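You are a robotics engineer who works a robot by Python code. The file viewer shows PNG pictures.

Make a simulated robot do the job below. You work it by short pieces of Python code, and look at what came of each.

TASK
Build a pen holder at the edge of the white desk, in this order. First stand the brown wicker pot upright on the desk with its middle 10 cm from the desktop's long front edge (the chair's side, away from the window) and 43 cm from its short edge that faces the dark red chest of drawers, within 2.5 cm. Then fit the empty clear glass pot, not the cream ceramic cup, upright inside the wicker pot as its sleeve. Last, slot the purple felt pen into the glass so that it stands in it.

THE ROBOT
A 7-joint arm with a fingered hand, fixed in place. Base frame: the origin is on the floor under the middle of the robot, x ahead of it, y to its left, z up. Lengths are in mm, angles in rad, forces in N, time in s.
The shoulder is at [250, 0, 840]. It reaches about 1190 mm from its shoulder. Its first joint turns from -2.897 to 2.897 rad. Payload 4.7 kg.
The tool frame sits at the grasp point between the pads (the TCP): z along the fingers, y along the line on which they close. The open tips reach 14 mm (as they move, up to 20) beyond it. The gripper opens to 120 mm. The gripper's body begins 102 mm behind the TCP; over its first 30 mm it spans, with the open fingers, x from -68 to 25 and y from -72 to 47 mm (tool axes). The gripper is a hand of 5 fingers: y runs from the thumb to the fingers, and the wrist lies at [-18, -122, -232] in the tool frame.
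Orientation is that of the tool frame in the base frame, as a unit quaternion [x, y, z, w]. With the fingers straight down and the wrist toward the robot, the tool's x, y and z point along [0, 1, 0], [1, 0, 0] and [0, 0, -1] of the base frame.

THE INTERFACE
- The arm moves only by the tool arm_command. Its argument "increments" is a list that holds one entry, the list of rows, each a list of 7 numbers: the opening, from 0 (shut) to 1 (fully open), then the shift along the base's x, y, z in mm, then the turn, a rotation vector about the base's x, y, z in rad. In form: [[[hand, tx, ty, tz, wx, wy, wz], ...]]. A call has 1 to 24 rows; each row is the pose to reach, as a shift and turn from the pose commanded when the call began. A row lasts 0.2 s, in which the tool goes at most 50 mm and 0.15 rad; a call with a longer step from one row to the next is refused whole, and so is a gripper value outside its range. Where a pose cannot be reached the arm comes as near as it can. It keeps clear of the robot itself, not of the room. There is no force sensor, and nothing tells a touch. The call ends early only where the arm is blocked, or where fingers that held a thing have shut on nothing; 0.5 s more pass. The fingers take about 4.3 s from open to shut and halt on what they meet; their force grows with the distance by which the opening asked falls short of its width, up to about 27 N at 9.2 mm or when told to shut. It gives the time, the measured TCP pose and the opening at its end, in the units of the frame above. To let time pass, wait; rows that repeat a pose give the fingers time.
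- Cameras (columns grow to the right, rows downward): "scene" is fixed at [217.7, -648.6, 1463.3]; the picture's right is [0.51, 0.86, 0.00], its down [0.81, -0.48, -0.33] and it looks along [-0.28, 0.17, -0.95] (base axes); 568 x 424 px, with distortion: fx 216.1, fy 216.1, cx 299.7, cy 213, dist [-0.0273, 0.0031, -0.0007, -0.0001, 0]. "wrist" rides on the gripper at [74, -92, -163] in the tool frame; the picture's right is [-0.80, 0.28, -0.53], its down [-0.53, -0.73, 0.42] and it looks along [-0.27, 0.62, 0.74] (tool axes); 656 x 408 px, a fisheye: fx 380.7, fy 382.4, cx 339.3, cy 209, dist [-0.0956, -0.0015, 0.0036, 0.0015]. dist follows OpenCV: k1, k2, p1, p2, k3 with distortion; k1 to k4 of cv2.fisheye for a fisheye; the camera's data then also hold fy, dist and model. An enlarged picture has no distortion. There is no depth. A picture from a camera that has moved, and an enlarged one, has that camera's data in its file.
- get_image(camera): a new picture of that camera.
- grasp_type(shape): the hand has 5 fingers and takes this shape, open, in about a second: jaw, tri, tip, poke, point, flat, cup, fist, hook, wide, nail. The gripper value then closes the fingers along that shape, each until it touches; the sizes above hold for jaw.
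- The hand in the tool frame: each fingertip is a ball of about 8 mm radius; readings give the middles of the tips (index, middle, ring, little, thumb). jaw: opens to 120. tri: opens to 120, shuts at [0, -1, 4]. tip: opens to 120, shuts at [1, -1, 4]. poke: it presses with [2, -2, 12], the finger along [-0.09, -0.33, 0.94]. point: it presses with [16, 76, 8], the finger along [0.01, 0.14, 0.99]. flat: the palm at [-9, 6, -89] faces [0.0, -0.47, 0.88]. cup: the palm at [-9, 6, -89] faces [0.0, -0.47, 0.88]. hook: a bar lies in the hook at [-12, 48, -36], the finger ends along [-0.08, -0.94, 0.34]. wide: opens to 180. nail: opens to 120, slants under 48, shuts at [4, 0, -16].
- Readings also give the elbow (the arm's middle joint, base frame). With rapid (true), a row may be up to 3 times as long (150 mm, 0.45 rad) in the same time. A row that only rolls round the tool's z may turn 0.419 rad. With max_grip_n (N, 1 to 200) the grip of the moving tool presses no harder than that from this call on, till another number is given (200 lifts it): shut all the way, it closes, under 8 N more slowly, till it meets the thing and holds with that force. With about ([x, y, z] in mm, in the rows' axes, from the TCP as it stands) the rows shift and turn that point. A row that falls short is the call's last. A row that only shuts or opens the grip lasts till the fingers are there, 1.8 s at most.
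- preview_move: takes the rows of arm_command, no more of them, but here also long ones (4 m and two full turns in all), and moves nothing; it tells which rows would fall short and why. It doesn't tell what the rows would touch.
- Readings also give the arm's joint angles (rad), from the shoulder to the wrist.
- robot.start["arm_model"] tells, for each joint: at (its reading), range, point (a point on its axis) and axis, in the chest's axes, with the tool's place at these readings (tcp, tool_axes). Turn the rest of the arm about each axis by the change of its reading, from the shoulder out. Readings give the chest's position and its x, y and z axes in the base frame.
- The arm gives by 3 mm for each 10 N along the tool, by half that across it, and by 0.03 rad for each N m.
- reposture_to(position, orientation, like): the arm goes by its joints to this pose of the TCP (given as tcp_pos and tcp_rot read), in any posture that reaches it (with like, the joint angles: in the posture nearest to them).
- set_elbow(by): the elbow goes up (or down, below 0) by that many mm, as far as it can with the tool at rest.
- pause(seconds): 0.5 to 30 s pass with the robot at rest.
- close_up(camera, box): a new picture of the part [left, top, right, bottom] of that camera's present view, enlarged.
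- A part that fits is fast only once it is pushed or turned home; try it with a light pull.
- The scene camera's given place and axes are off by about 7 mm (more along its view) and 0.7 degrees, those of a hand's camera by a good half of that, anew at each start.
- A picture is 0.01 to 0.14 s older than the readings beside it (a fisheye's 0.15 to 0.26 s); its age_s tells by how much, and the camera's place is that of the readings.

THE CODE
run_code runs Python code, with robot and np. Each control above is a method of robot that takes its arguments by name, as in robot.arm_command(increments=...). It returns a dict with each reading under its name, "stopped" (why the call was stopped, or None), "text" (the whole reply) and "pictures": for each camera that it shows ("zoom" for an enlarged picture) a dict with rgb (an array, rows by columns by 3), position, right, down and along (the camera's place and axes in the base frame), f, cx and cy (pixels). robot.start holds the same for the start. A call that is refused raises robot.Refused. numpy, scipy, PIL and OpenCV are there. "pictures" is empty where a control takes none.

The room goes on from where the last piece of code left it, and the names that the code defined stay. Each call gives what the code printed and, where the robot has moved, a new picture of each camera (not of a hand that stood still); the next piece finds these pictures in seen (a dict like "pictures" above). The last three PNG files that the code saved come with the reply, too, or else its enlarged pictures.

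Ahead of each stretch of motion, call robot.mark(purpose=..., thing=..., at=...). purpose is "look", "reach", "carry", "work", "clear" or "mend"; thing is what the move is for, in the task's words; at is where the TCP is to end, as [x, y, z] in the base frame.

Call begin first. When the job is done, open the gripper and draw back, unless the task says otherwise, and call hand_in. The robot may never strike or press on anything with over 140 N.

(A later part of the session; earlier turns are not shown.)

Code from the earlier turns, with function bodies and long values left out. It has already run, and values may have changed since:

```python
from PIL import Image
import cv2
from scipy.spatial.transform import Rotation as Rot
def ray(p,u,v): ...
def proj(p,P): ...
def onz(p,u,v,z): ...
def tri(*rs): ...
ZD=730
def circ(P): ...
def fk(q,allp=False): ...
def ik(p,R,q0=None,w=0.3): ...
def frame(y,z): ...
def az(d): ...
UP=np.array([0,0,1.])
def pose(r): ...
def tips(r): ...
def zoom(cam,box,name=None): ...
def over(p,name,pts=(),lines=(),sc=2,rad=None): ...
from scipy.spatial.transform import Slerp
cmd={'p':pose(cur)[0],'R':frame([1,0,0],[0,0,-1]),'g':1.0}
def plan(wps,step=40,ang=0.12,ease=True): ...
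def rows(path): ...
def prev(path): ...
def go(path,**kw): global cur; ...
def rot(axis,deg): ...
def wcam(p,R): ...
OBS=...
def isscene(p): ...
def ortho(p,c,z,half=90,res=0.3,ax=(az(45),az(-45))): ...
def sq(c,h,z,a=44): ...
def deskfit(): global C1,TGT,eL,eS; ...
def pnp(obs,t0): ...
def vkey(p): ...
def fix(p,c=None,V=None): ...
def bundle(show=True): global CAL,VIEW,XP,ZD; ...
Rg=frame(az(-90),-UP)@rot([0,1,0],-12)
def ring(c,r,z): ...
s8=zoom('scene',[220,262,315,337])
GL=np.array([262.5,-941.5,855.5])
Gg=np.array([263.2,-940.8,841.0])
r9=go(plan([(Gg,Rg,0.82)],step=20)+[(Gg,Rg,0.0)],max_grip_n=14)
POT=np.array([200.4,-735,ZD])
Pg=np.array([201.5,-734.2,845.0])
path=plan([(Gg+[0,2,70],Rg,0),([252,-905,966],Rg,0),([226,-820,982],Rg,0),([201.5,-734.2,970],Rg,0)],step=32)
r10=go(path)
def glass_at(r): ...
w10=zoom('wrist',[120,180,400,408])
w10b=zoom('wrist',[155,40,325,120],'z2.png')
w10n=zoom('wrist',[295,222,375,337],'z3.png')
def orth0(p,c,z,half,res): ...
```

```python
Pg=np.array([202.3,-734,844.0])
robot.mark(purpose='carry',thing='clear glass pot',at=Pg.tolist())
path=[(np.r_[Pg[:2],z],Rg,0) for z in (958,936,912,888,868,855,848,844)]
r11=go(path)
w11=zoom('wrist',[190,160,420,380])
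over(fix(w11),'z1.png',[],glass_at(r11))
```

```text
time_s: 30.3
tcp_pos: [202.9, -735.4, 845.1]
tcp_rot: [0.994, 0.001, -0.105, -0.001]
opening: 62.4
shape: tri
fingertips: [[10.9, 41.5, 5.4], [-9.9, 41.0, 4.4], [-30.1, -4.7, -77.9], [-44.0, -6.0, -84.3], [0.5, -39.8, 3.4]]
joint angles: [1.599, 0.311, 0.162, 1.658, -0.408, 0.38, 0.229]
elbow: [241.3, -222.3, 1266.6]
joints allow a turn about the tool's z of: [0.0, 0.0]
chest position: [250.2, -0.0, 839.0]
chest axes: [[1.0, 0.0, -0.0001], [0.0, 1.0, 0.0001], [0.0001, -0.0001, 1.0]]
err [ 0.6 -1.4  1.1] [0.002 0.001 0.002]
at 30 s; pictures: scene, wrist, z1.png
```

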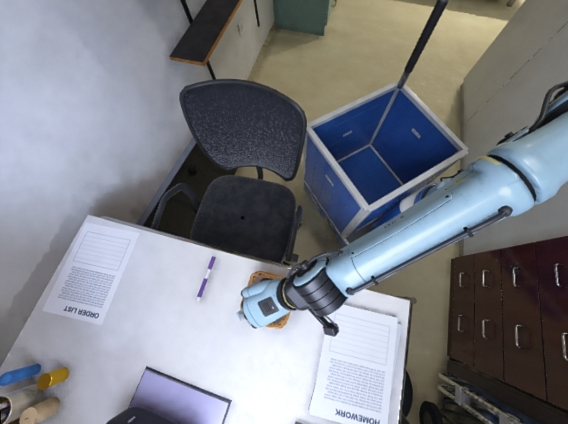

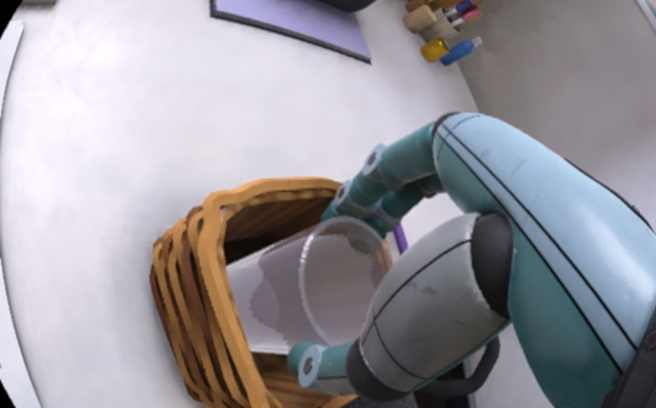

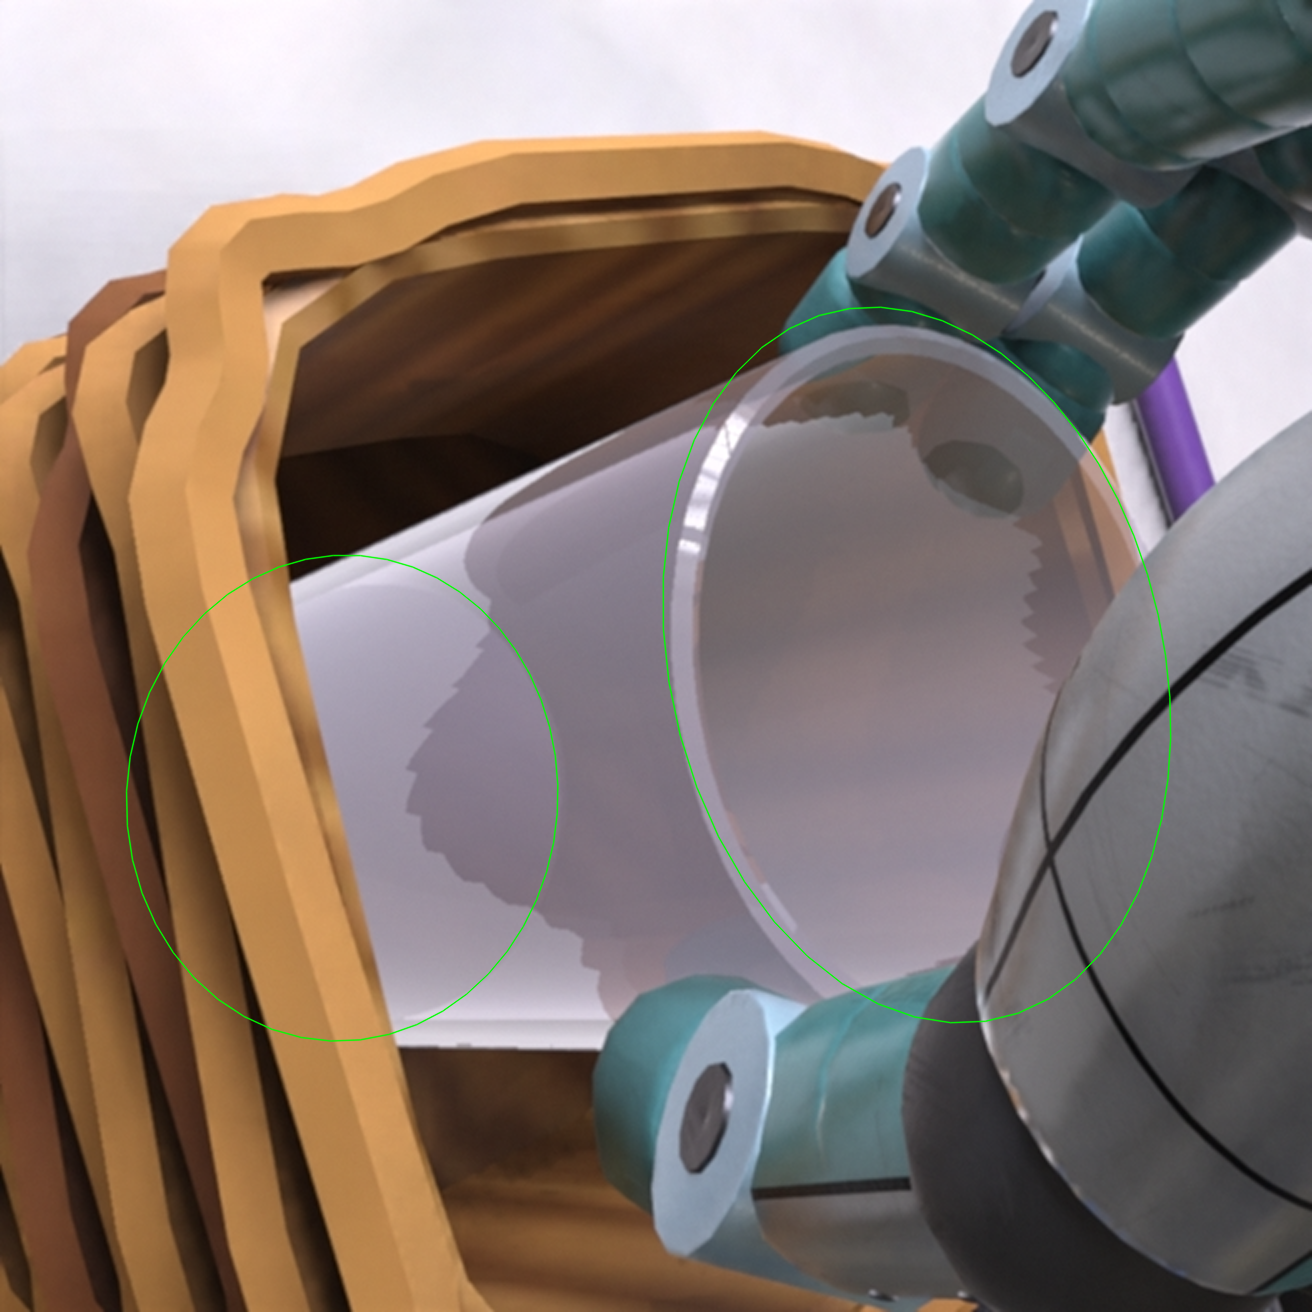

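```python
Pg2=Pg-[0,0,1.2]
robot.mark(purpose='clear',thing='clear glass pot',at=[196,-738,912])
r12=go([(Pg2,Rg,0),(Pg2,Rg,0.68),(Pg2+[0,0,10],Rg,0.70),(Pg2+[0,0,32],Rg,0.74),(Pg2+[-1,-1,56],Rg,0.78),(np.array([196,-738,912.]),Rg,0.82)])
robot.mark(purpose='reach',thing='purple felt pen',at=[6,-854,745])
cur=robot.grasp_type(shape='nail');print(cur['text']);cmd['g']=1.0;r13=cur
```

```text
time_s: 32.9
tcp_pos: [195.7, -738.0, 912.1]
tcp_rot: [0.994, 0.001, -0.105, -0.001]
opening: 98.9
shape: tri
fingertips: [[10.3, 57.3, 5.0], [-9.9, 56.9, 3.4], [-30.4, -8.8, -65.8], [-43.0, -10.4, -74.3], [-0.2, -58.6, 3.2]]
joint angles: [1.611, 0.346, 0.0, 1.655, -0.295, 0.501, 0.099]
elbow: [242.0, -204.9, 1286.4]
joints allow a turn about the tool's z of: [2.443, -2.269]
chest position: [250.2, -0.0, 839.0]
chest axes: [[1.0, 0.0, -0.0001], [0.0, 1.0, 0.0001], [0.0001, -0.0001, 1.0]]
err [-0.3  0.   0.1] [0.002 0.001 0.002]
time_s: 33.8
tcp_pos: [195.4, -738.3, 912.3]
tcp_rot: [0.994, 0.001, -0.105, -0.001]
opening: 115.3
shape: nail
fingertips: [[0.2, 66.5, 4.4], [-11.3, -4.5, -51.6], [-30.4, -8.8, -65.8], [-43.0, -10.4, -74.3], [-0.7, -68.9, 2.5]]
joint angles: [1.611, 0.346, 0.0, 1.655, -0.297, 0.501, 0.099]
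elbow: [242.0, -204.9, 1286.4]
chest position: [250.2, -0.0, 839.0]
chest axes: [[1.0, 0.0, -0.0001], [0.0, 1.0, 0.0001], [0.0001, -0.0001, 1.0]]
at 34 s; pictures: scene, wrist
```

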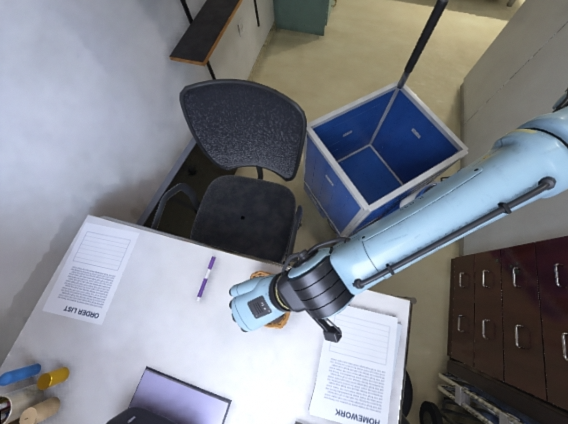

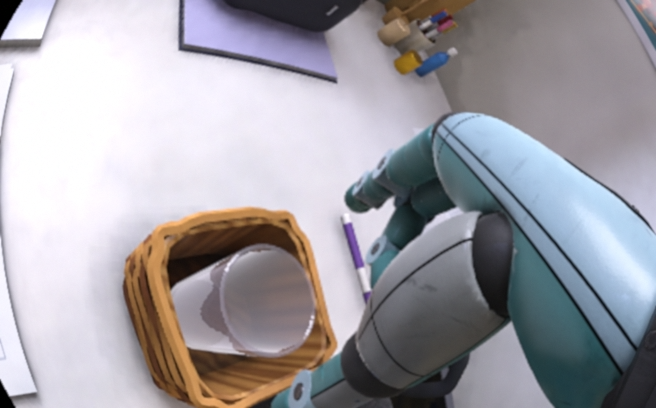

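```python
w13=zoom('wrist',[110,190,350,408])
ax=XP['end']-XP['cap'];ax[2]=0;print(np.linalg.norm(ax));ax/=np.linalg.norm(ax)
Rn=frame(np.cross(-UP,ax),-UP);print(Rn)
PG=XP['cap']+22*ax
hov=np.r_[(PG-3*ax)[:2],782]
sl=Slerp([0,1],Rot.from_matrix([Rg,Rn]))
path=plan([([120,-790,912],sl(0.4).as_matrix(),0.70),([35,-840,868],sl(0.85).as_matrix(),0.40),(hov,Rn,0.2)],step=32)
for p,R,g in path: print(p,round(g,2))
prev(path+[(hov-[0,0,55],Rn,0.2)])
robot.mark(purpose='reach',thing='purple felt pen',at=[hov[0],hov[1],735])
r14=go(path);print(tips(r14))
w14=zoom('wrist',[190,190,420,400])
over(fix(w14),'z1.png',tips(r14)[[0,4]],[np.array([XP['cap'],XP['end']])],rad=8)
```

```text
138.9009117454682
[[ 0.708 -0.706 -0.   ]
 [-0.706 -0.708 -0.   ]
 [ 0.     0.    -1.   ]]
[ 189.148 -743.039  912.   ] 0.97
[ 175.189 -753.062  912.   ] 0.91
[ 160.902 -763.014  912.   ] 0.86
[ 146.296 -772.892  912.   ] 0.8
[ 131.382 -782.696  912.   ] 0.74
[ 116.096 -792.469  911.857] 0.69
[  99.18  -802.948  908.635] 0.63
[  81.226 -813.771  901.803] 0.57
[  63.621 -824.107  892.195] 0.51
[  47.75  -833.127  880.649] 0.46
[  35. -840.  868.] 0.4
[  24.825 -845.243  850.694] 0.34
[  15.988 -849.696  826.309] 0.29
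[   8.841 -853.01   797.378] 0.23
[   6.012 -854.132  782.   ] 0.2
16 every row is in reach
fingertips at the last pose, as now bent (base frame): [[-41.0, -902.0, 723.0], [1.0, -844.0, 778.0], [-9.0, -828.0, 793.0], [-17.0, -817.0, 801.0], [55.0, -806.0, 724.0]]
time_s: 37.5
tcp_pos: [4.7, -856.2, 781.3]
tcp_rot: [0.923, -0.384, 0.002, 0.0]
opening: 26.0
shape: nail
fingertips: [[2.9, 20.2, -15.1], [-9.5, -4.5, -57.4], [-28.4, -7.9, -65.4], [-43.0, -10.4, -74.3], [1.8, -22.9, -17.6]]
joint angles: [1.794, 0.744, 0.042, 1.232, -0.567, 0.635, 0.944]
elbow: [169.6, -358.5, 1161.4]
joints allow a turn about the tool's z of: [1.222, -0.349]
chest position: [250.1, -0.1, 839.0]
chest axes: [[1.0, 0.0, -0.0001], [0.0, 1.0, 0.0002], [0.0001, -0.0002, 1.0]]
err [-1.312 -2.068 -0.7  ] [-0.002 -0.004 -0.004]
[[  -7.639 -872.473  796.38 ]
 [   0.983 -846.201  838.671]
 [  -9.957 -830.387  846.607]
 [ -18.508 -818.255  855.457]
 [  22.147 -841.307  798.942]]
at 37 s; pictures: scene, wrist, z1.png
```

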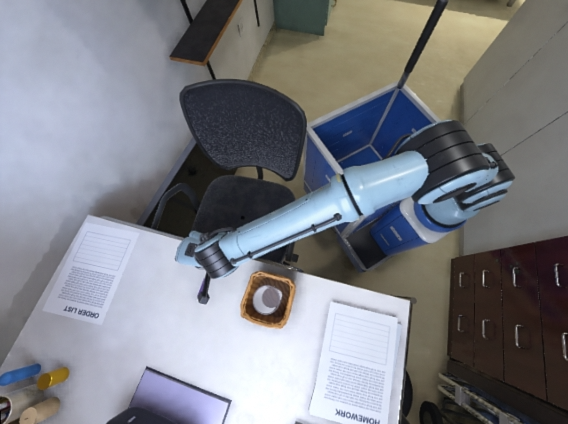

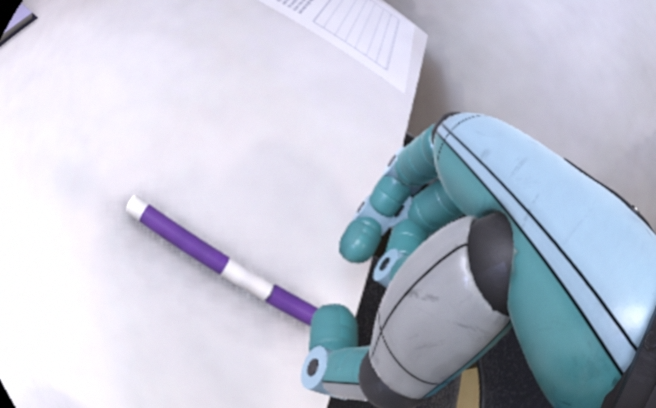

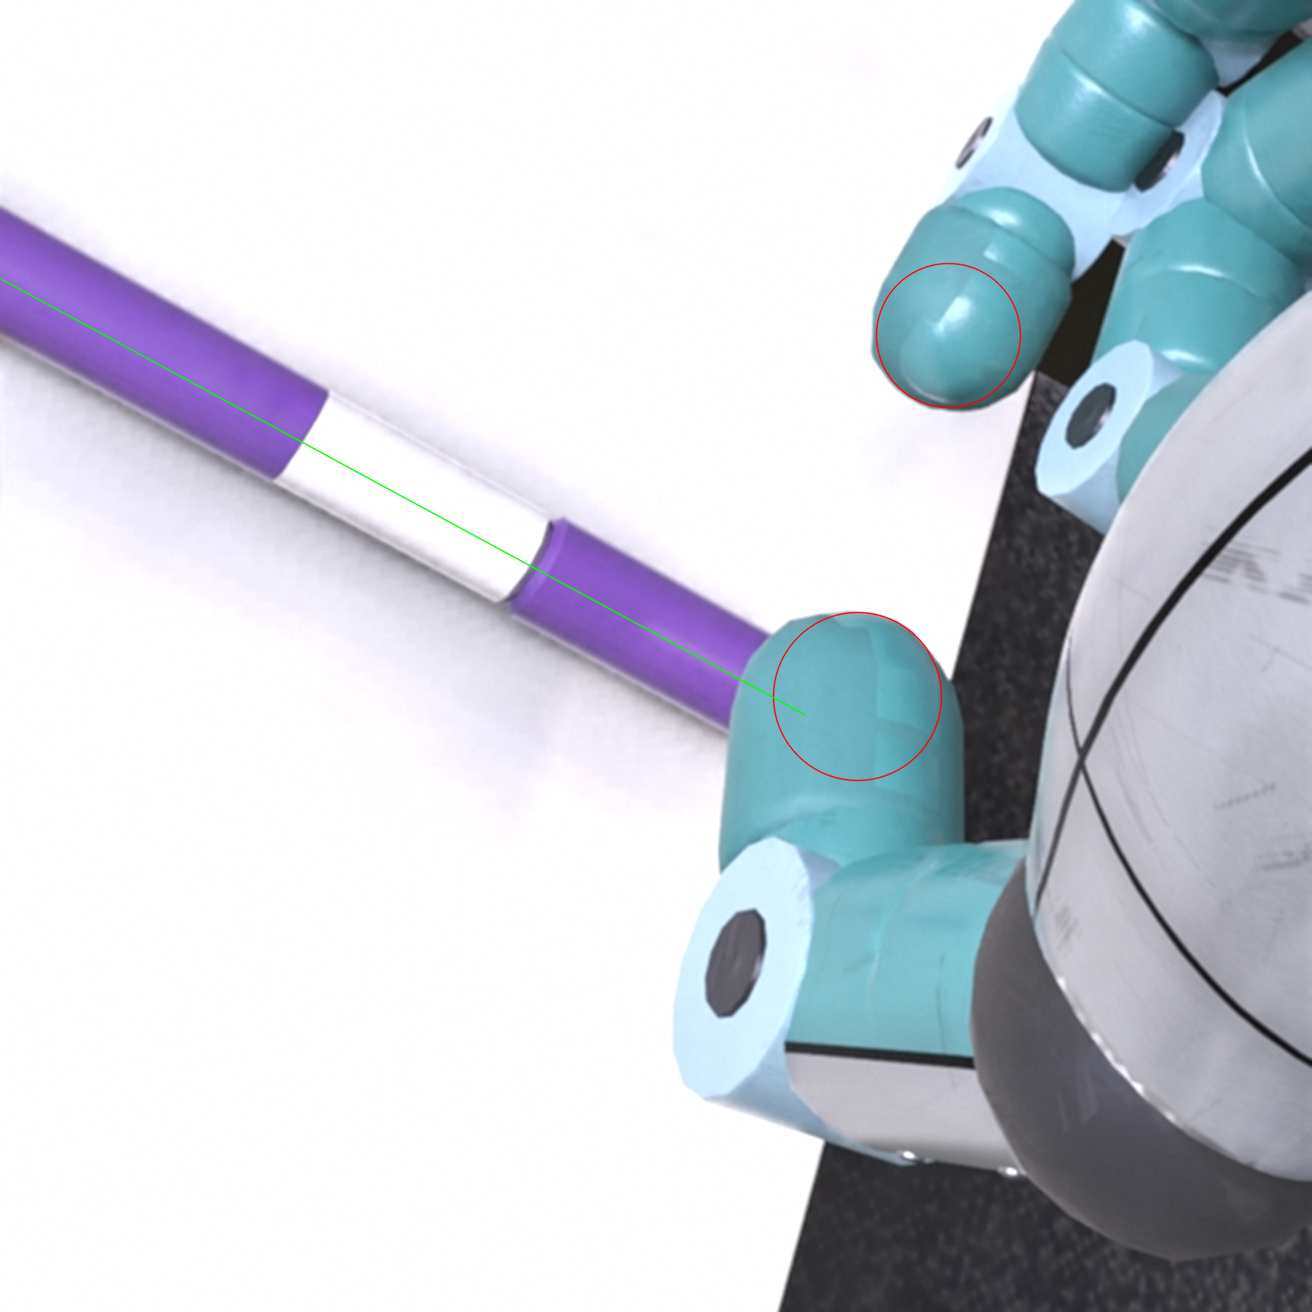

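```python
w14e=zoom('wrist',[105,175,185,245],'z1.png')
w14o=zoom('wrist',[300,0,440,100],'z2.png')
s14=zoom('scene',[220,262,315,337])
Image.fromarray(np.hstack([ortho(p,POT,860,half=80,res=0.3) for p in (s14,w13)])).save('z3.png')
```

```text
at 37 s; pictures: z1.png, z2.png, z3.png
```

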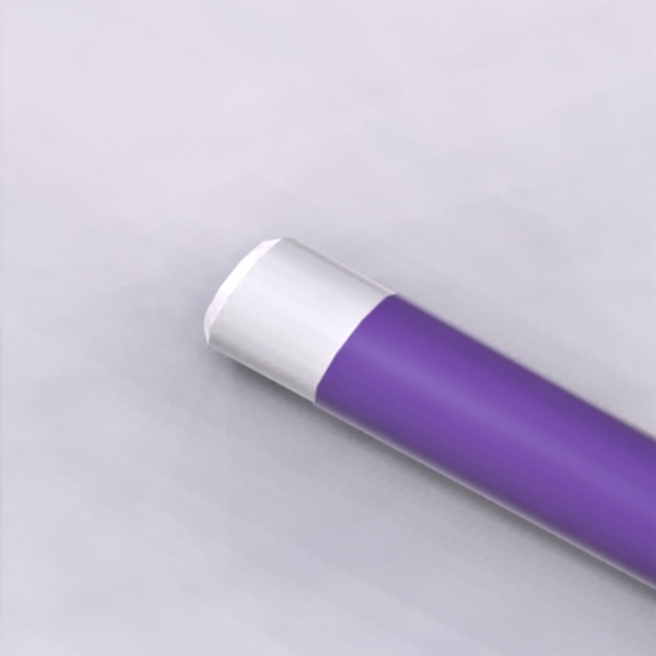

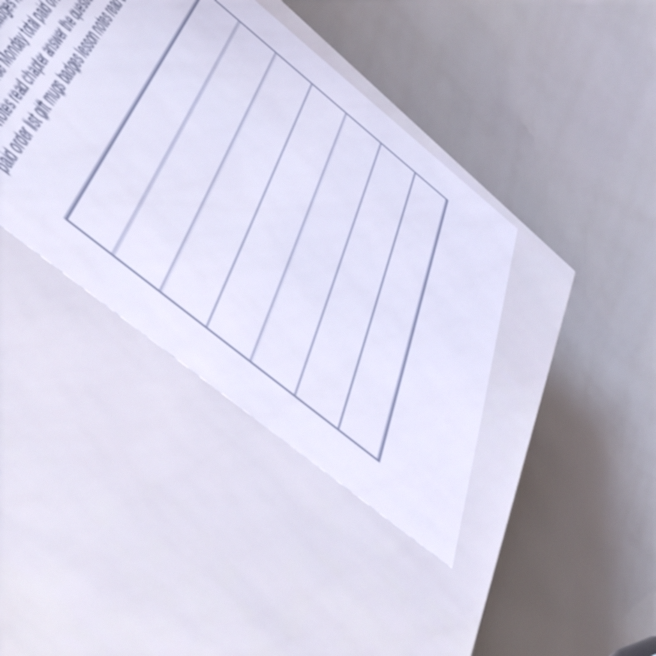

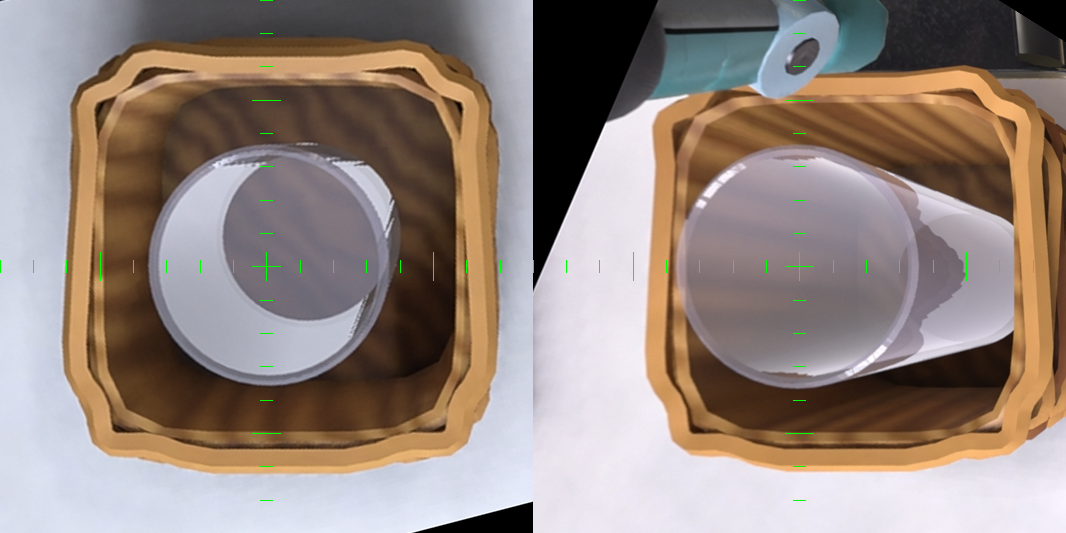

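```python
OBS['end'].append((w14e,241,289));OBS['b1'].append((w14,266,281.5))
OBS['lcorner'].append((w14o,575,271));OBS['ob1'].append((w14o,447,200));OBS['ob2'].append((w14o,379,460))
bundle(False);print(XP['cap'],XP['b1'],XP['end'])
Rn2=Rn@rot([1,0,0],-2.5)
mid=np.array([2.4,-1.35,-16.35])
PG=XP['cap']+22*ax
Gn=np.r_[PG[:2],ZD+7.5]-Rn2@mid+[0.8,1.4,0]
print(Gn,[Gn+Rn2@np.array(r14['fingertips'][i]) for i in (0,4)])
robot.mark(purpose='reach',thing='purple felt pen',at=Gn.tolist())
r15=go([(Gn+[0,0,d],Rn2,0.2) for d in (42,26,13,5,0)]);print(tips(r15))
w15=zoom('wrist',[240,180,440,380])
over(fix(w15),'z1.png',tips(r15)[[0,4]],[np.array([XP['cap'],XP['end']])],rad=8)
```

```text
cost 133.98896682162714 88 cal/sig [ 0.084 -0.842 -0.141 -0.067  0.488 -0.682  1.138 -0.329  0.17  -0.417  0.212  0.059] ZD 734.8319245869424 1.3098965677831518
[[ 0.138  0.368  0.248 -1.376  0.363  0.328]
 [-0.798  1.26  -1.452 -2.15  -3.011 -2.   ]
 [ 0.75   0.797  1.196 -0.107  0.016 -1.556]
 [-0.267  0.035 -0.346  0.06   0.308 -0.155]
 [ 0.912 -1.389  0.984  2.518  2.309  1.577]
 [-0.196 -0.515 -0.4    0.217  0.573  1.405]
 [-0.311 -0.622 -0.208  0.661 -0.468  0.427]]
[  -7.738 -841.455  741.309] [  19.994 -869.038  741.306] [  90.807 -939.967  740.66 ]
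[   5.484 -855.355  726.056] [array([  -6.248, -871.226,  742.023]), array([  23.456, -839.883,  742.641])]
time_s: 38.8
tcp_pos: [6.6, -856.5, 728.5]
tcp_rot: [0.924, -0.383, -0.006, 0.018]
opening: 23.9
shape: nail
fingertips: [[2.9, 20.2, -15.1], [-10.5, -3.6, -55.7], [-28.9, -9.1, -65.9], [-43.3, -9.8, -74.4], [1.4, -22.2, -17.3]]
joint angles: [1.784, 0.747, 0.108, 1.269, -0.735, 0.534, 1.124]
elbow: [169.6, -371.4, 1148.7]
joints allow a turn about the tool's z of: [1.396, -0.175]
chest position: [250.2, 0.1, 839.0]
chest axes: [[1.0, 0.0, -0.0001], [0.0, 1.0, 0.0], [0.0001, 0.0, 1.0]]
err [ 1.116 -1.145  2.444] [ 0.002 -0.006 -0.002]
[[  -5.256 -872.385  744.361]
 [   3.108 -844.934  783.995]
 [  -5.755 -827.741  793.93 ]
 [ -15.226 -816.817  802.359]
 [  23.715 -841.317  744.952]]
at 39 s; pictures: scene, wrist, z1.png
```

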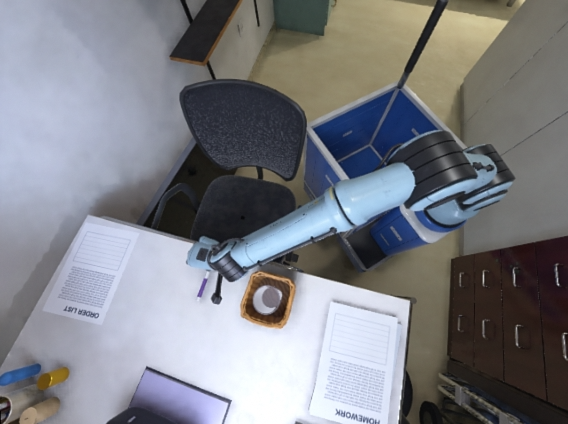

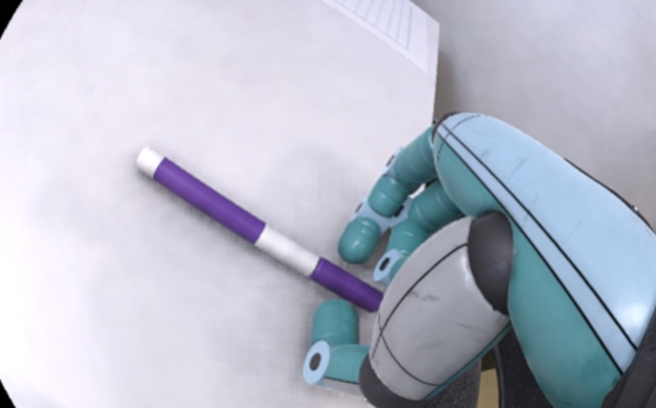

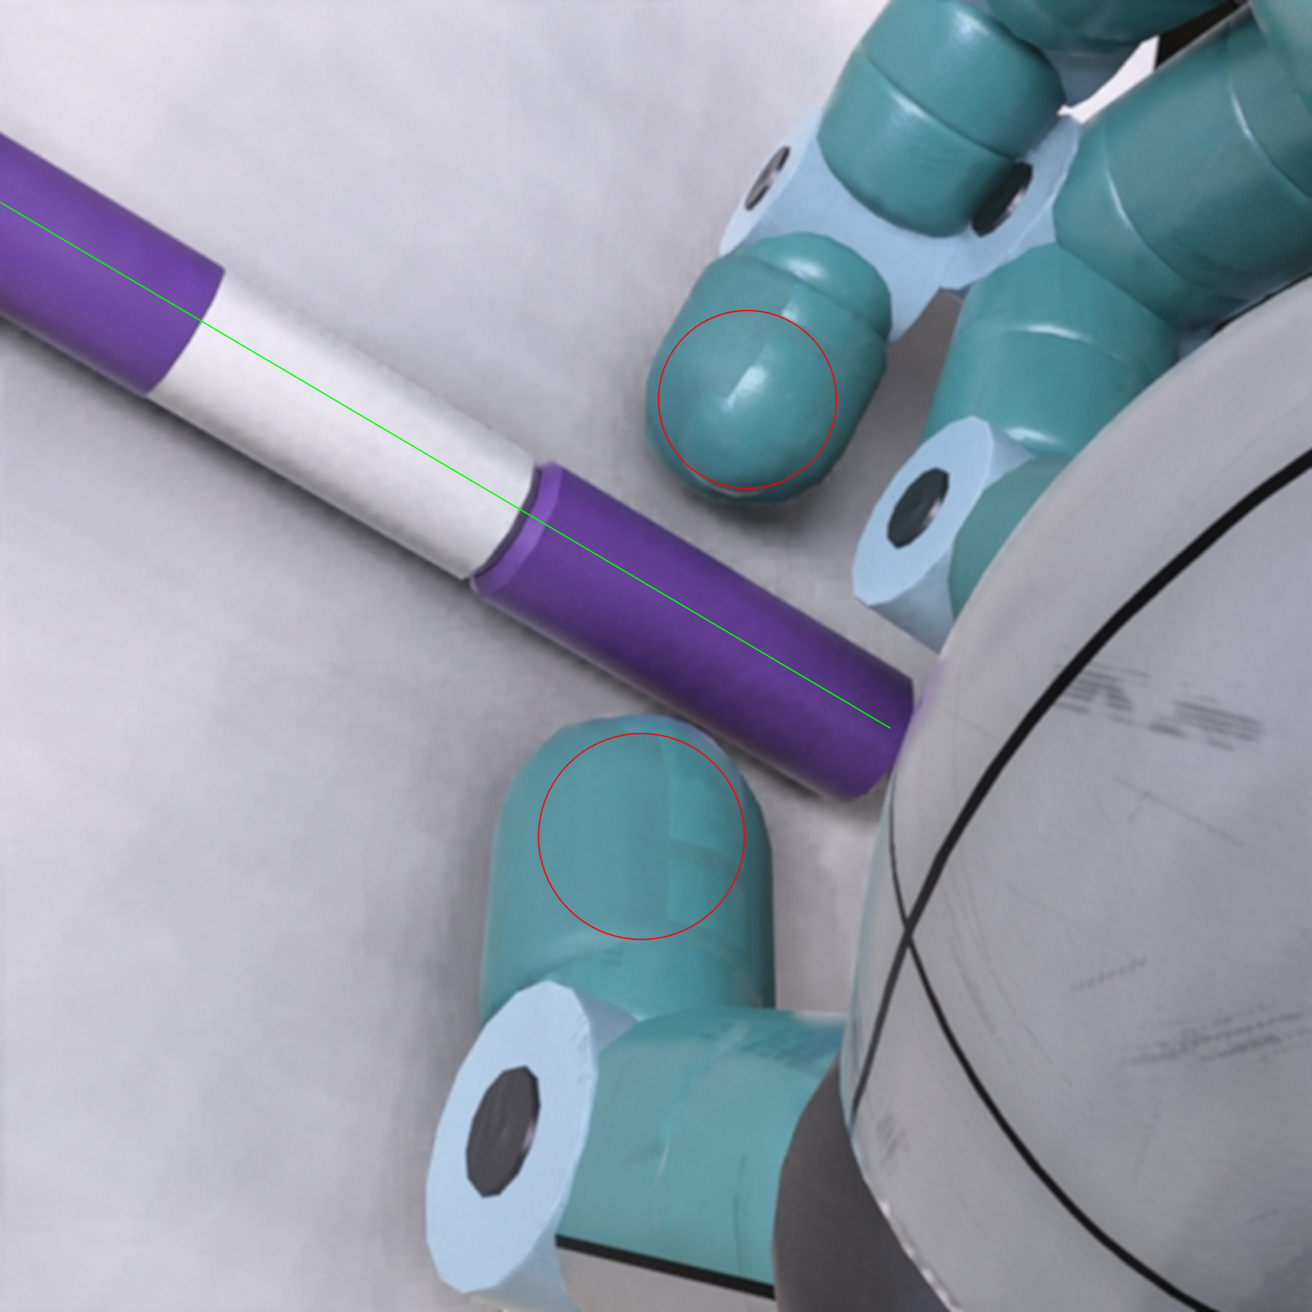

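```python
r16=go([(Gn,Rn2,0.0)],max_grip_n=5)
w16=zoom('wrist',[240,180,440,380],'z1.png')
if 5<r16['opening']<16:
    robot.mark(purpose='carry',thing='purple felt pen',at=[190,-742,885])
    r17=go([(Gn+[0,0,d],Rn2,0) for d in (8,16,24,32,40)])
    w17=zoom('wrist',[240,180,440,380],'z2.png')
```

```text
time_s: 40.5
tcp_pos: [7.1, -857.6, 727.5]
tcp_rot: [0.924, -0.383, -0.006, 0.018]
opening: 9.3
shape: nail
fingertips: [[3.9, 9.5, -16.2], [-10.3, -4.1, -64.3], [-28.5, -9.7, -72.3], [-42.7, -8.6, -79.4], [3.3, -16.3, -18.2]]
joint angles: [1.784, 0.747, 0.11, 1.269, -0.737, 0.531, 1.127]
elbow: [168.2, -370.2, 1144.5]
joints allow a turn about the tool's z of: [1.396, -0.175]
chest position: [250.2, -0.0, 839.0]
chest axes: [[1.0, 0.0, -0.0001], [0.0, 1.0, 0.0001], [0.0001, -0.0001, 1.0]]
err [ 1.616 -2.245  1.444] [ 0.002 -0.006 -0.002]
time_s: 42.1
tcp_pos: [6.5, -855.9, 766.1]
tcp_rot: [0.924, -0.383, -0.007, 0.017]
opening: 6.3
shape: nail
fingertips: [[4.6, 9.7, -14.5], [-10.1, -2.6, -67.7], [-29.9, -6.1, -75.7], [-44.2, -6.9, -81.9], [2.3, -14.4, -16.4]]
joint angles: [1.785, 0.724, 0.082, 1.255, -0.668, 0.583, 1.047]
elbow: [172.3, -358.2, 1159.3]
joints allow a turn about the tool's z of: [1.222, -0.349]
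chest position: [250.1, -0.1, 839.0]
chest axes: [[1.0, 0.0, -0.0001], [0.0, 1.0, 0.0002], [0.0001, -0.0002, 1.0]]
err [ 1.016 -0.545  0.044] [ 0.005 -0.005 -0.002]
at 42 s; pictures: scene, wrist, z1.png, z2.png
```

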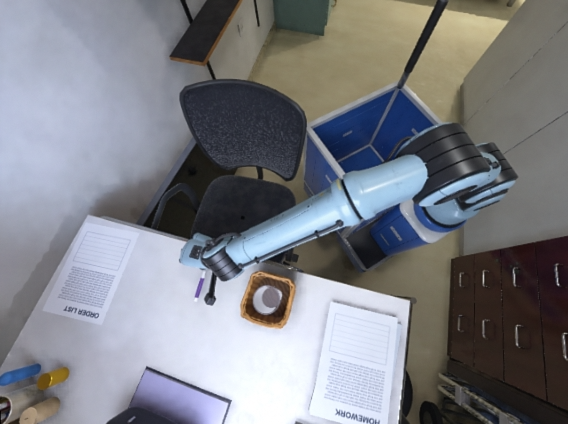

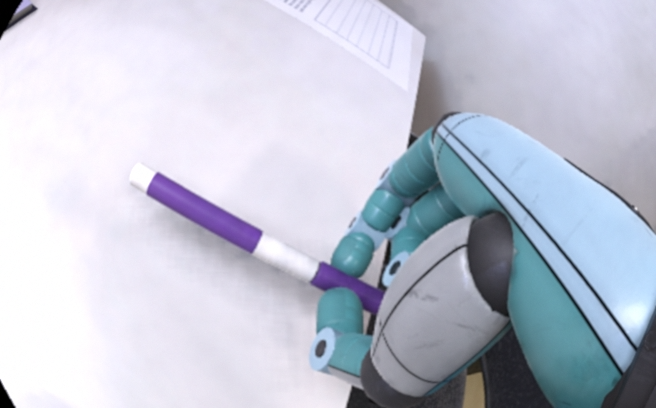

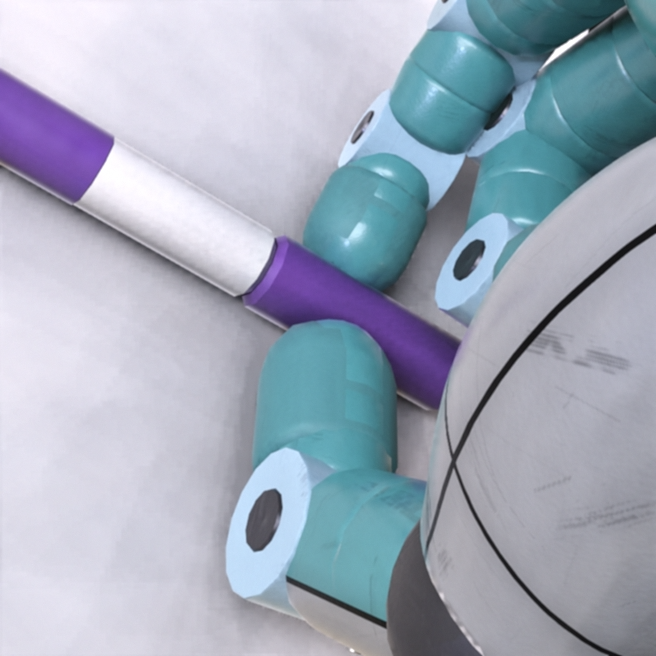

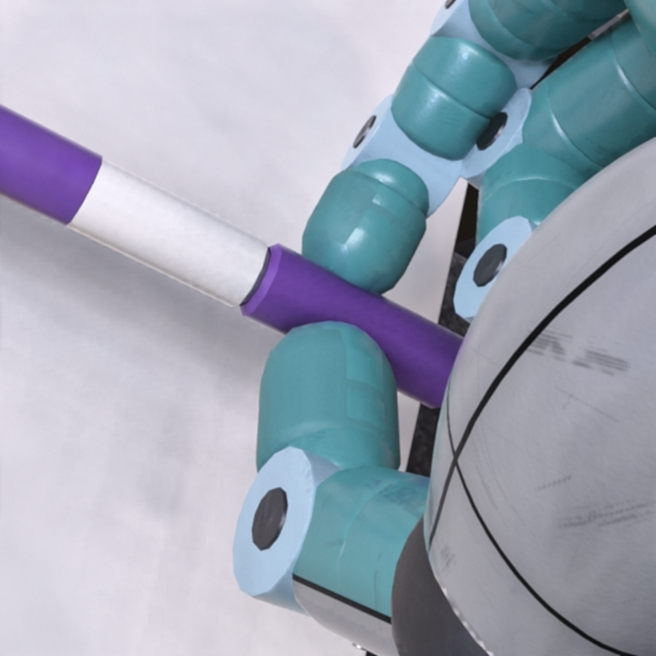

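```python
w17e=zoom('wrist',[105,140,190,215],'z1.png')
s17=zoom('scene',[160,245,255,315],'z2.png')
```

```text
at 42 s; pictures: z1.png, z2.png
```

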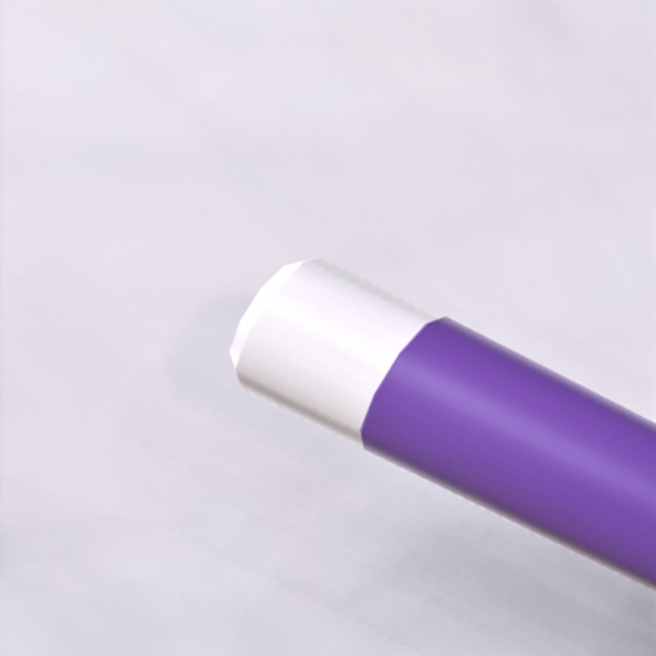

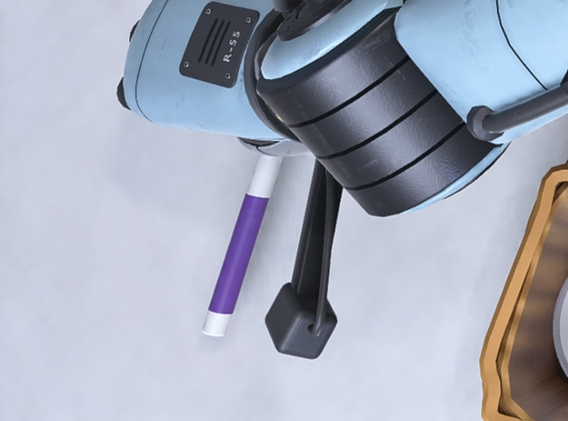

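```python
E,e=tri(ray(fix(w17e),270,313),ray(fix(s17),213,333));B,e2=tri(ray(fix(w17),86,191),ray(fix(s17),256,198))
p,R=pose(r17);Et=R.T@(E-p);Bt=R.T@(B-p);print(E,e,B,e2,Et,Bt)
dt=(Et-Bt)/np.linalg.norm(Et-Bt);Kt=Et-dt*(Et[0]-3.5)/dt[0];print(dt,Kt,np.linalg.norm(Et-Kt))
GC=np.array([200.6,-734.7,860.5])
al=-145;pt=np.radians(12)
Ri=frame(az(al+90),az(al)*np.cos(pt)-UP*np.sin(pt));print(Ri,Ri@dt)
Kw=GC+17*az(al)+[0,0,14]
Pi=Kw-Ri@Kt;print(Pi,'end',Pi+Ri@Et-GC)
Ph=Pi+[0,0,122]
sl=Slerp([0,1],Rot.from_matrix([Rn2,Ri]));print(np.degrees(Rot.from_matrix(Ri@Rn2.T).magnitude()))
path=plan([([12,-850,850],sl(0.18).as_matrix(),0),([60,-820,950],sl(0.55).as_matrix(),0),([135,-772,1000],sl(0.88).as_matrix(),0),(Ph,Ri,0)],step=30,ang=0.11)
q=np.array(cur['joint angles'])
for p,R,g in path+[(Pi,Ri,0)]:
    q,e=ik(p,R,q);c=p+R@[74,-92,-163];n=p+R@Et
    print(p.round(),q.round(2),round(e,1),'cam',round(np.linalg.norm((c-GC)[:2])),round(c[2]),'end',round(np.linalg.norm((n-GC)[:2])),round(n[2]))
prev(path+[(Pi,Ri,0)])
```

```text
[  94.808 -932.448  776.687] [0.0, 0.0] [  46.351 -886.519  783.022] [0.2, 0.2] [116.567  -7.978 -10.877] [ 49.828  -5.926 -17.147]
[ 0.995 -0.031  0.093] [  3.5    -4.501 -21.5  ] 113.61818015546702
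[[ 0.17   0.574 -0.801]
 [ 0.119 -0.819 -0.561]
 [-0.978 -0.    -0.208]] [ 0.077  0.091 -0.993]
[ 171.434 -760.618  873.453] end [ -5.175   0.621 -98.805]
105.63681011478627
[   6. -855.  782.] [ 1.78  0.7   0.08  1.27 -0.72  0.58  1.04] 0.0 cam 119 935 end 219 788
[   8. -853.  811.] [ 1.76  0.67  0.08  1.28 -0.79  0.59  1.01] 0.0 cam 105 954 end 210 809
[  10. -851.  837.] [ 1.75  0.64  0.08  1.3  -0.87  0.59  0.98] 0.0 cam 90 968 end 199 826
[  14. -849.  859.] [ 1.73  0.6   0.08  1.32 -0.95  0.59  0.97] 0.0 cam 75 977 end 188 838
[  19. -845.  878.] [ 1.72  0.57  0.09  1.34 -1.05  0.58  0.96] 0.0 cam 59 983 end 176 848
[  25. -841.  896.] [ 1.7   0.53  0.1   1.37 -1.15  0.56  0.96] 0.0 cam 42 987 end 163 857
[  33. -836.  912.] [ 1.68  0.49  0.12  1.41 -1.25  0.55  0.97] 0.0 cam 26 990 end 149 864
[  42. -831.  927.] [ 1.66  0.45  0.13  1.44 -1.37  0.54  0.99] 0.0 cam 15 991 end 135 870
[  52. -825.  940.] [ 1.65  0.41  0.16  1.47 -1.48  0.54  1.  ] 0.0 cam 21 990 end 121 874
[  61. -819.  952.] [ 1.63  0.37  0.18  1.51 -1.6   0.53  1.03] 0.0 cam 36 989 end 107 878
[  72. -812.  964.] [ 1.62  0.32  0.21  1.54 -1.72  0.52  1.05] 0.0 cam 53 988 end 92 883
[  85. -803.  976.] [ 1.6   0.27  0.23  1.58 -1.83  0.52  1.06] 0.0 cam 72 988 end 76 888
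[  98. -793.  986.] [ 1.58  0.23  0.25  1.62 -1.94  0.52  1.08] 0.0 cam 91 987 end 60 892
[ 113. -784.  995.] [ 1.57  0.18  0.28  1.65 -2.05  0.53  1.09] 0.0 cam 110 985 end 45 895
[ 128. -775.  999.] [ 1.55  0.14  0.31  1.69 -2.17  0.54  1.11] 0.0 cam 127 980 end 32 895
[ 144. -769. 1000.] [ 1.54  0.11  0.33  1.72 -2.28  0.55  1.13] 0.0 cam 142 972 end 20 892
[ 162. -763.  998.] [ 1.52  0.08  0.36  1.75 -2.38  0.57  1.14] 0.0 cam 156 962 end 10 887
[ 171. -761.  995.] [ 1.51  0.07  0.37  1.76 -2.43  0.58  1.14] 0.0 cam 162 957 end 5 884
[ 171. -761.  873.] [ 1.51  0.16  0.51  1.78 -2.61  0.77  1.36] 0.0 cam 162 835 end 5 762
19 every row is in reach
fingertips at the last pose, as now bent (base frame): [[189.0, -761.0, 873.0], [223.0, -722.0, 897.0], [224.0, -717.0, 919.0], [226.0, -714.0, 934.0], [176.0, -739.0, 875.0]]
at 42 s; pictures: scene, wrist
```

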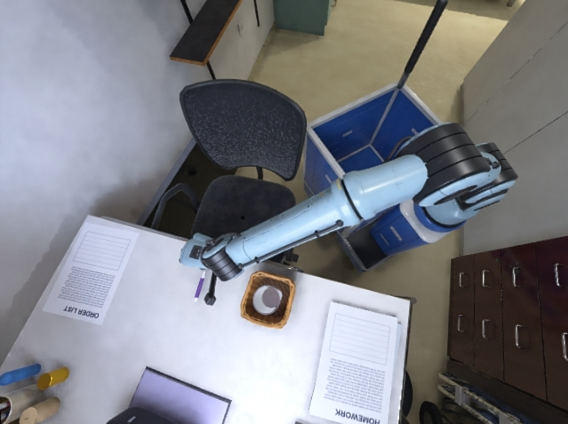

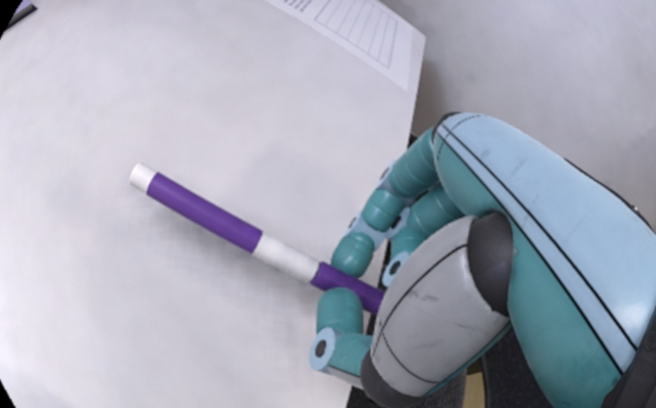

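```python
al=-150;pt=np.radians(16)
Ri=frame(az(al+90),az(al)*np.cos(pt)-UP*np.sin(pt))
Kw=GC+17*az(al)+[0,0,14]
Pi=Kw-Ri@Kt;print(Pi,'end',Pi+Ri@Et-GC)
Ph=Pi+[0,0,120]
sl=Slerp([0,1],Rot.from_matrix([Rn2,Ri]))
path=plan([([12,-850,850],sl(0.18).as_matrix(),0),([60,-820,950],sl(0.55).as_matrix(),0),([135,-772,998],sl(0.88).as_matrix(),0),(Ph,Ri,0)],step=30,ang=0.11)
prev(path+[(Pi,Ri,0)])
robot.mark(purpose='carry',thing='purple felt pen',at=Pi.tolist())
r18=go(path)
p,R=pose(r18)
w18=robot.get_image(camera='wrist')['pictures']['wrist']
over(fix(w18),'z1.png',[],[np.array([p+R@Kt,p+R@Et]),ring(GC,36,GC[2])])
s18=zoom('scene',[205,262,315,345])
over(fix(s18),'z2.png',[],[np.array([p+R@Kt,p+R@Et]),ring(GC,36,GC[2])])
```

```text
[ 169.395 -757.914  871.938] end [  1.686   4.988 -97.615]
18 every row is in reach
fingertips at the last pose, as now bent (base frame): [[187.0, -760.0, 872.0], [222.0, -724.0, 900.0], [223.0, -721.0, 922.0], [224.0, -719.0, 937.0], [176.0, -737.0, 875.0]]
time_s: 45.9
tcp_pos: [170.4, -759.9, 992.4]
tcp_rot: [0.772, 0.207, -0.581, 0.153]
opening: 6.3
shape: nail
fingertips: [[4.6, 9.7, -14.5], [-10.1, -2.6, -67.7], [-29.9, -6.1, -75.7], [-44.2, -6.9, -81.9], [2.3, -14.4, -16.4]]
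joint angles: [1.482, 0.159, 0.229, 1.803, -2.196, 0.578, 0.997]
elbow: [265.4, -170.0, 1291.8]
joints allow a turn about the tool's z of: [2.967, -0.175]
chest position: [250.2, -0.0, 839.0]
chest axes: [[1.0, 0.0, -0.0001], [0.0, 1.0, 0.0001], [0.0001, -0.0001, 1.0]]
err [ 1.005 -1.986  0.462] [ 0.005  0.    -0.003]
at 46 s; pictures: scene, wrist, z1.png, z2.png
```

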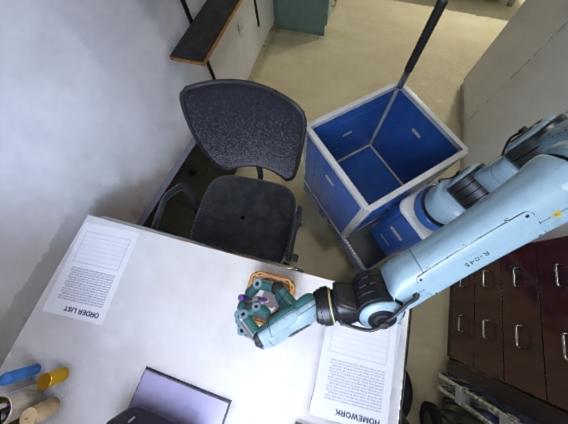

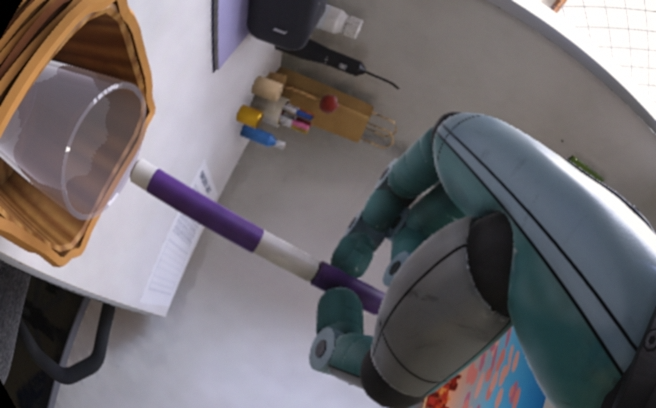

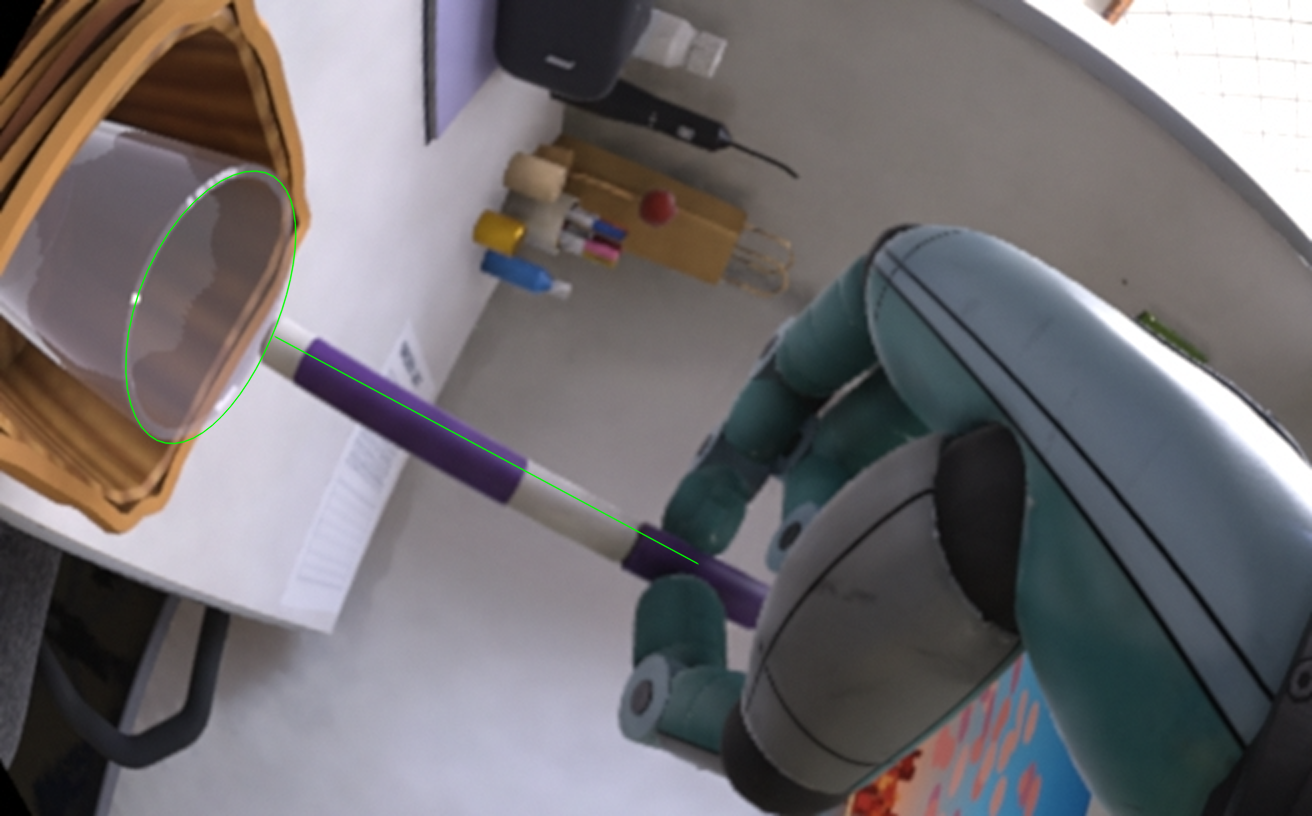

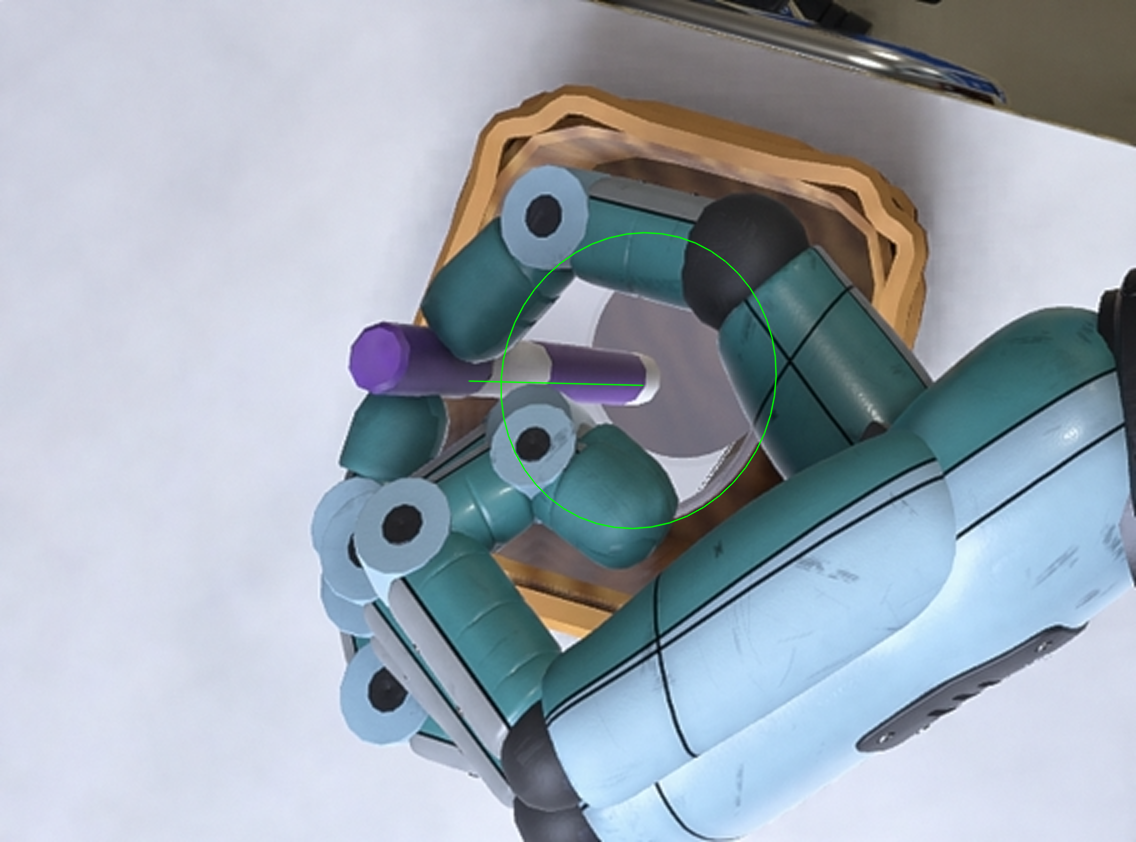

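```python
Pi2=Pi+[0,1,1.5]
robot.mark(purpose='carry',thing='purple felt pen',at=Pi2.tolist())
r19=go([(Pi2+[0,0,d],Ri,0) for d in (107,85,61,38,19,6,0)]);print(tips(r19))
w19=zoom('wrist',[200,160,440,400],'z1.png')
s19=zoom('scene',[215,262,315,337],'z2.png')
```

```text
time_s: 47.7
tcp_pos: [171.5, -756.8, 872.9]
tcp_rot: [0.77, 0.205, -0.583, 0.156]
opening: 6.3
shape: nail
fingertips: [[4.6, 9.7, -14.5], [-10.1, -2.6, -67.7], [-29.9, -6.1, -75.7], [-44.2, -6.9, -81.9], [2.3, -14.4, -16.4]]
joint angles: [1.48, 0.22, 0.394, 1.813, -2.426, 0.749, 1.285]
elbow: [271.0, -227.0, 1253.2]
joints allow a turn about the tool's z of: [2.269, -0.524]
chest position: [250.2, -0.0, 839.0]
chest axes: [[1.0, 0.0, -0.0001], [0.0, 1.0, 0.0002], [0.0001, -0.0002, 1.0]]
err [ 2.105  0.114 -0.538] [-0.003  0.004 -0.002]
[[ 189.515 -757.64   872.412]
 [ 224.327 -723.424  900.961]
 [ 224.597 -719.203  922.184]
 [ 226.005 -717.45   937.628]
 [ 178.557 -736.138  875.112]]
at 48 s; pictures: scene, wrist, z1.png, z2.png
```

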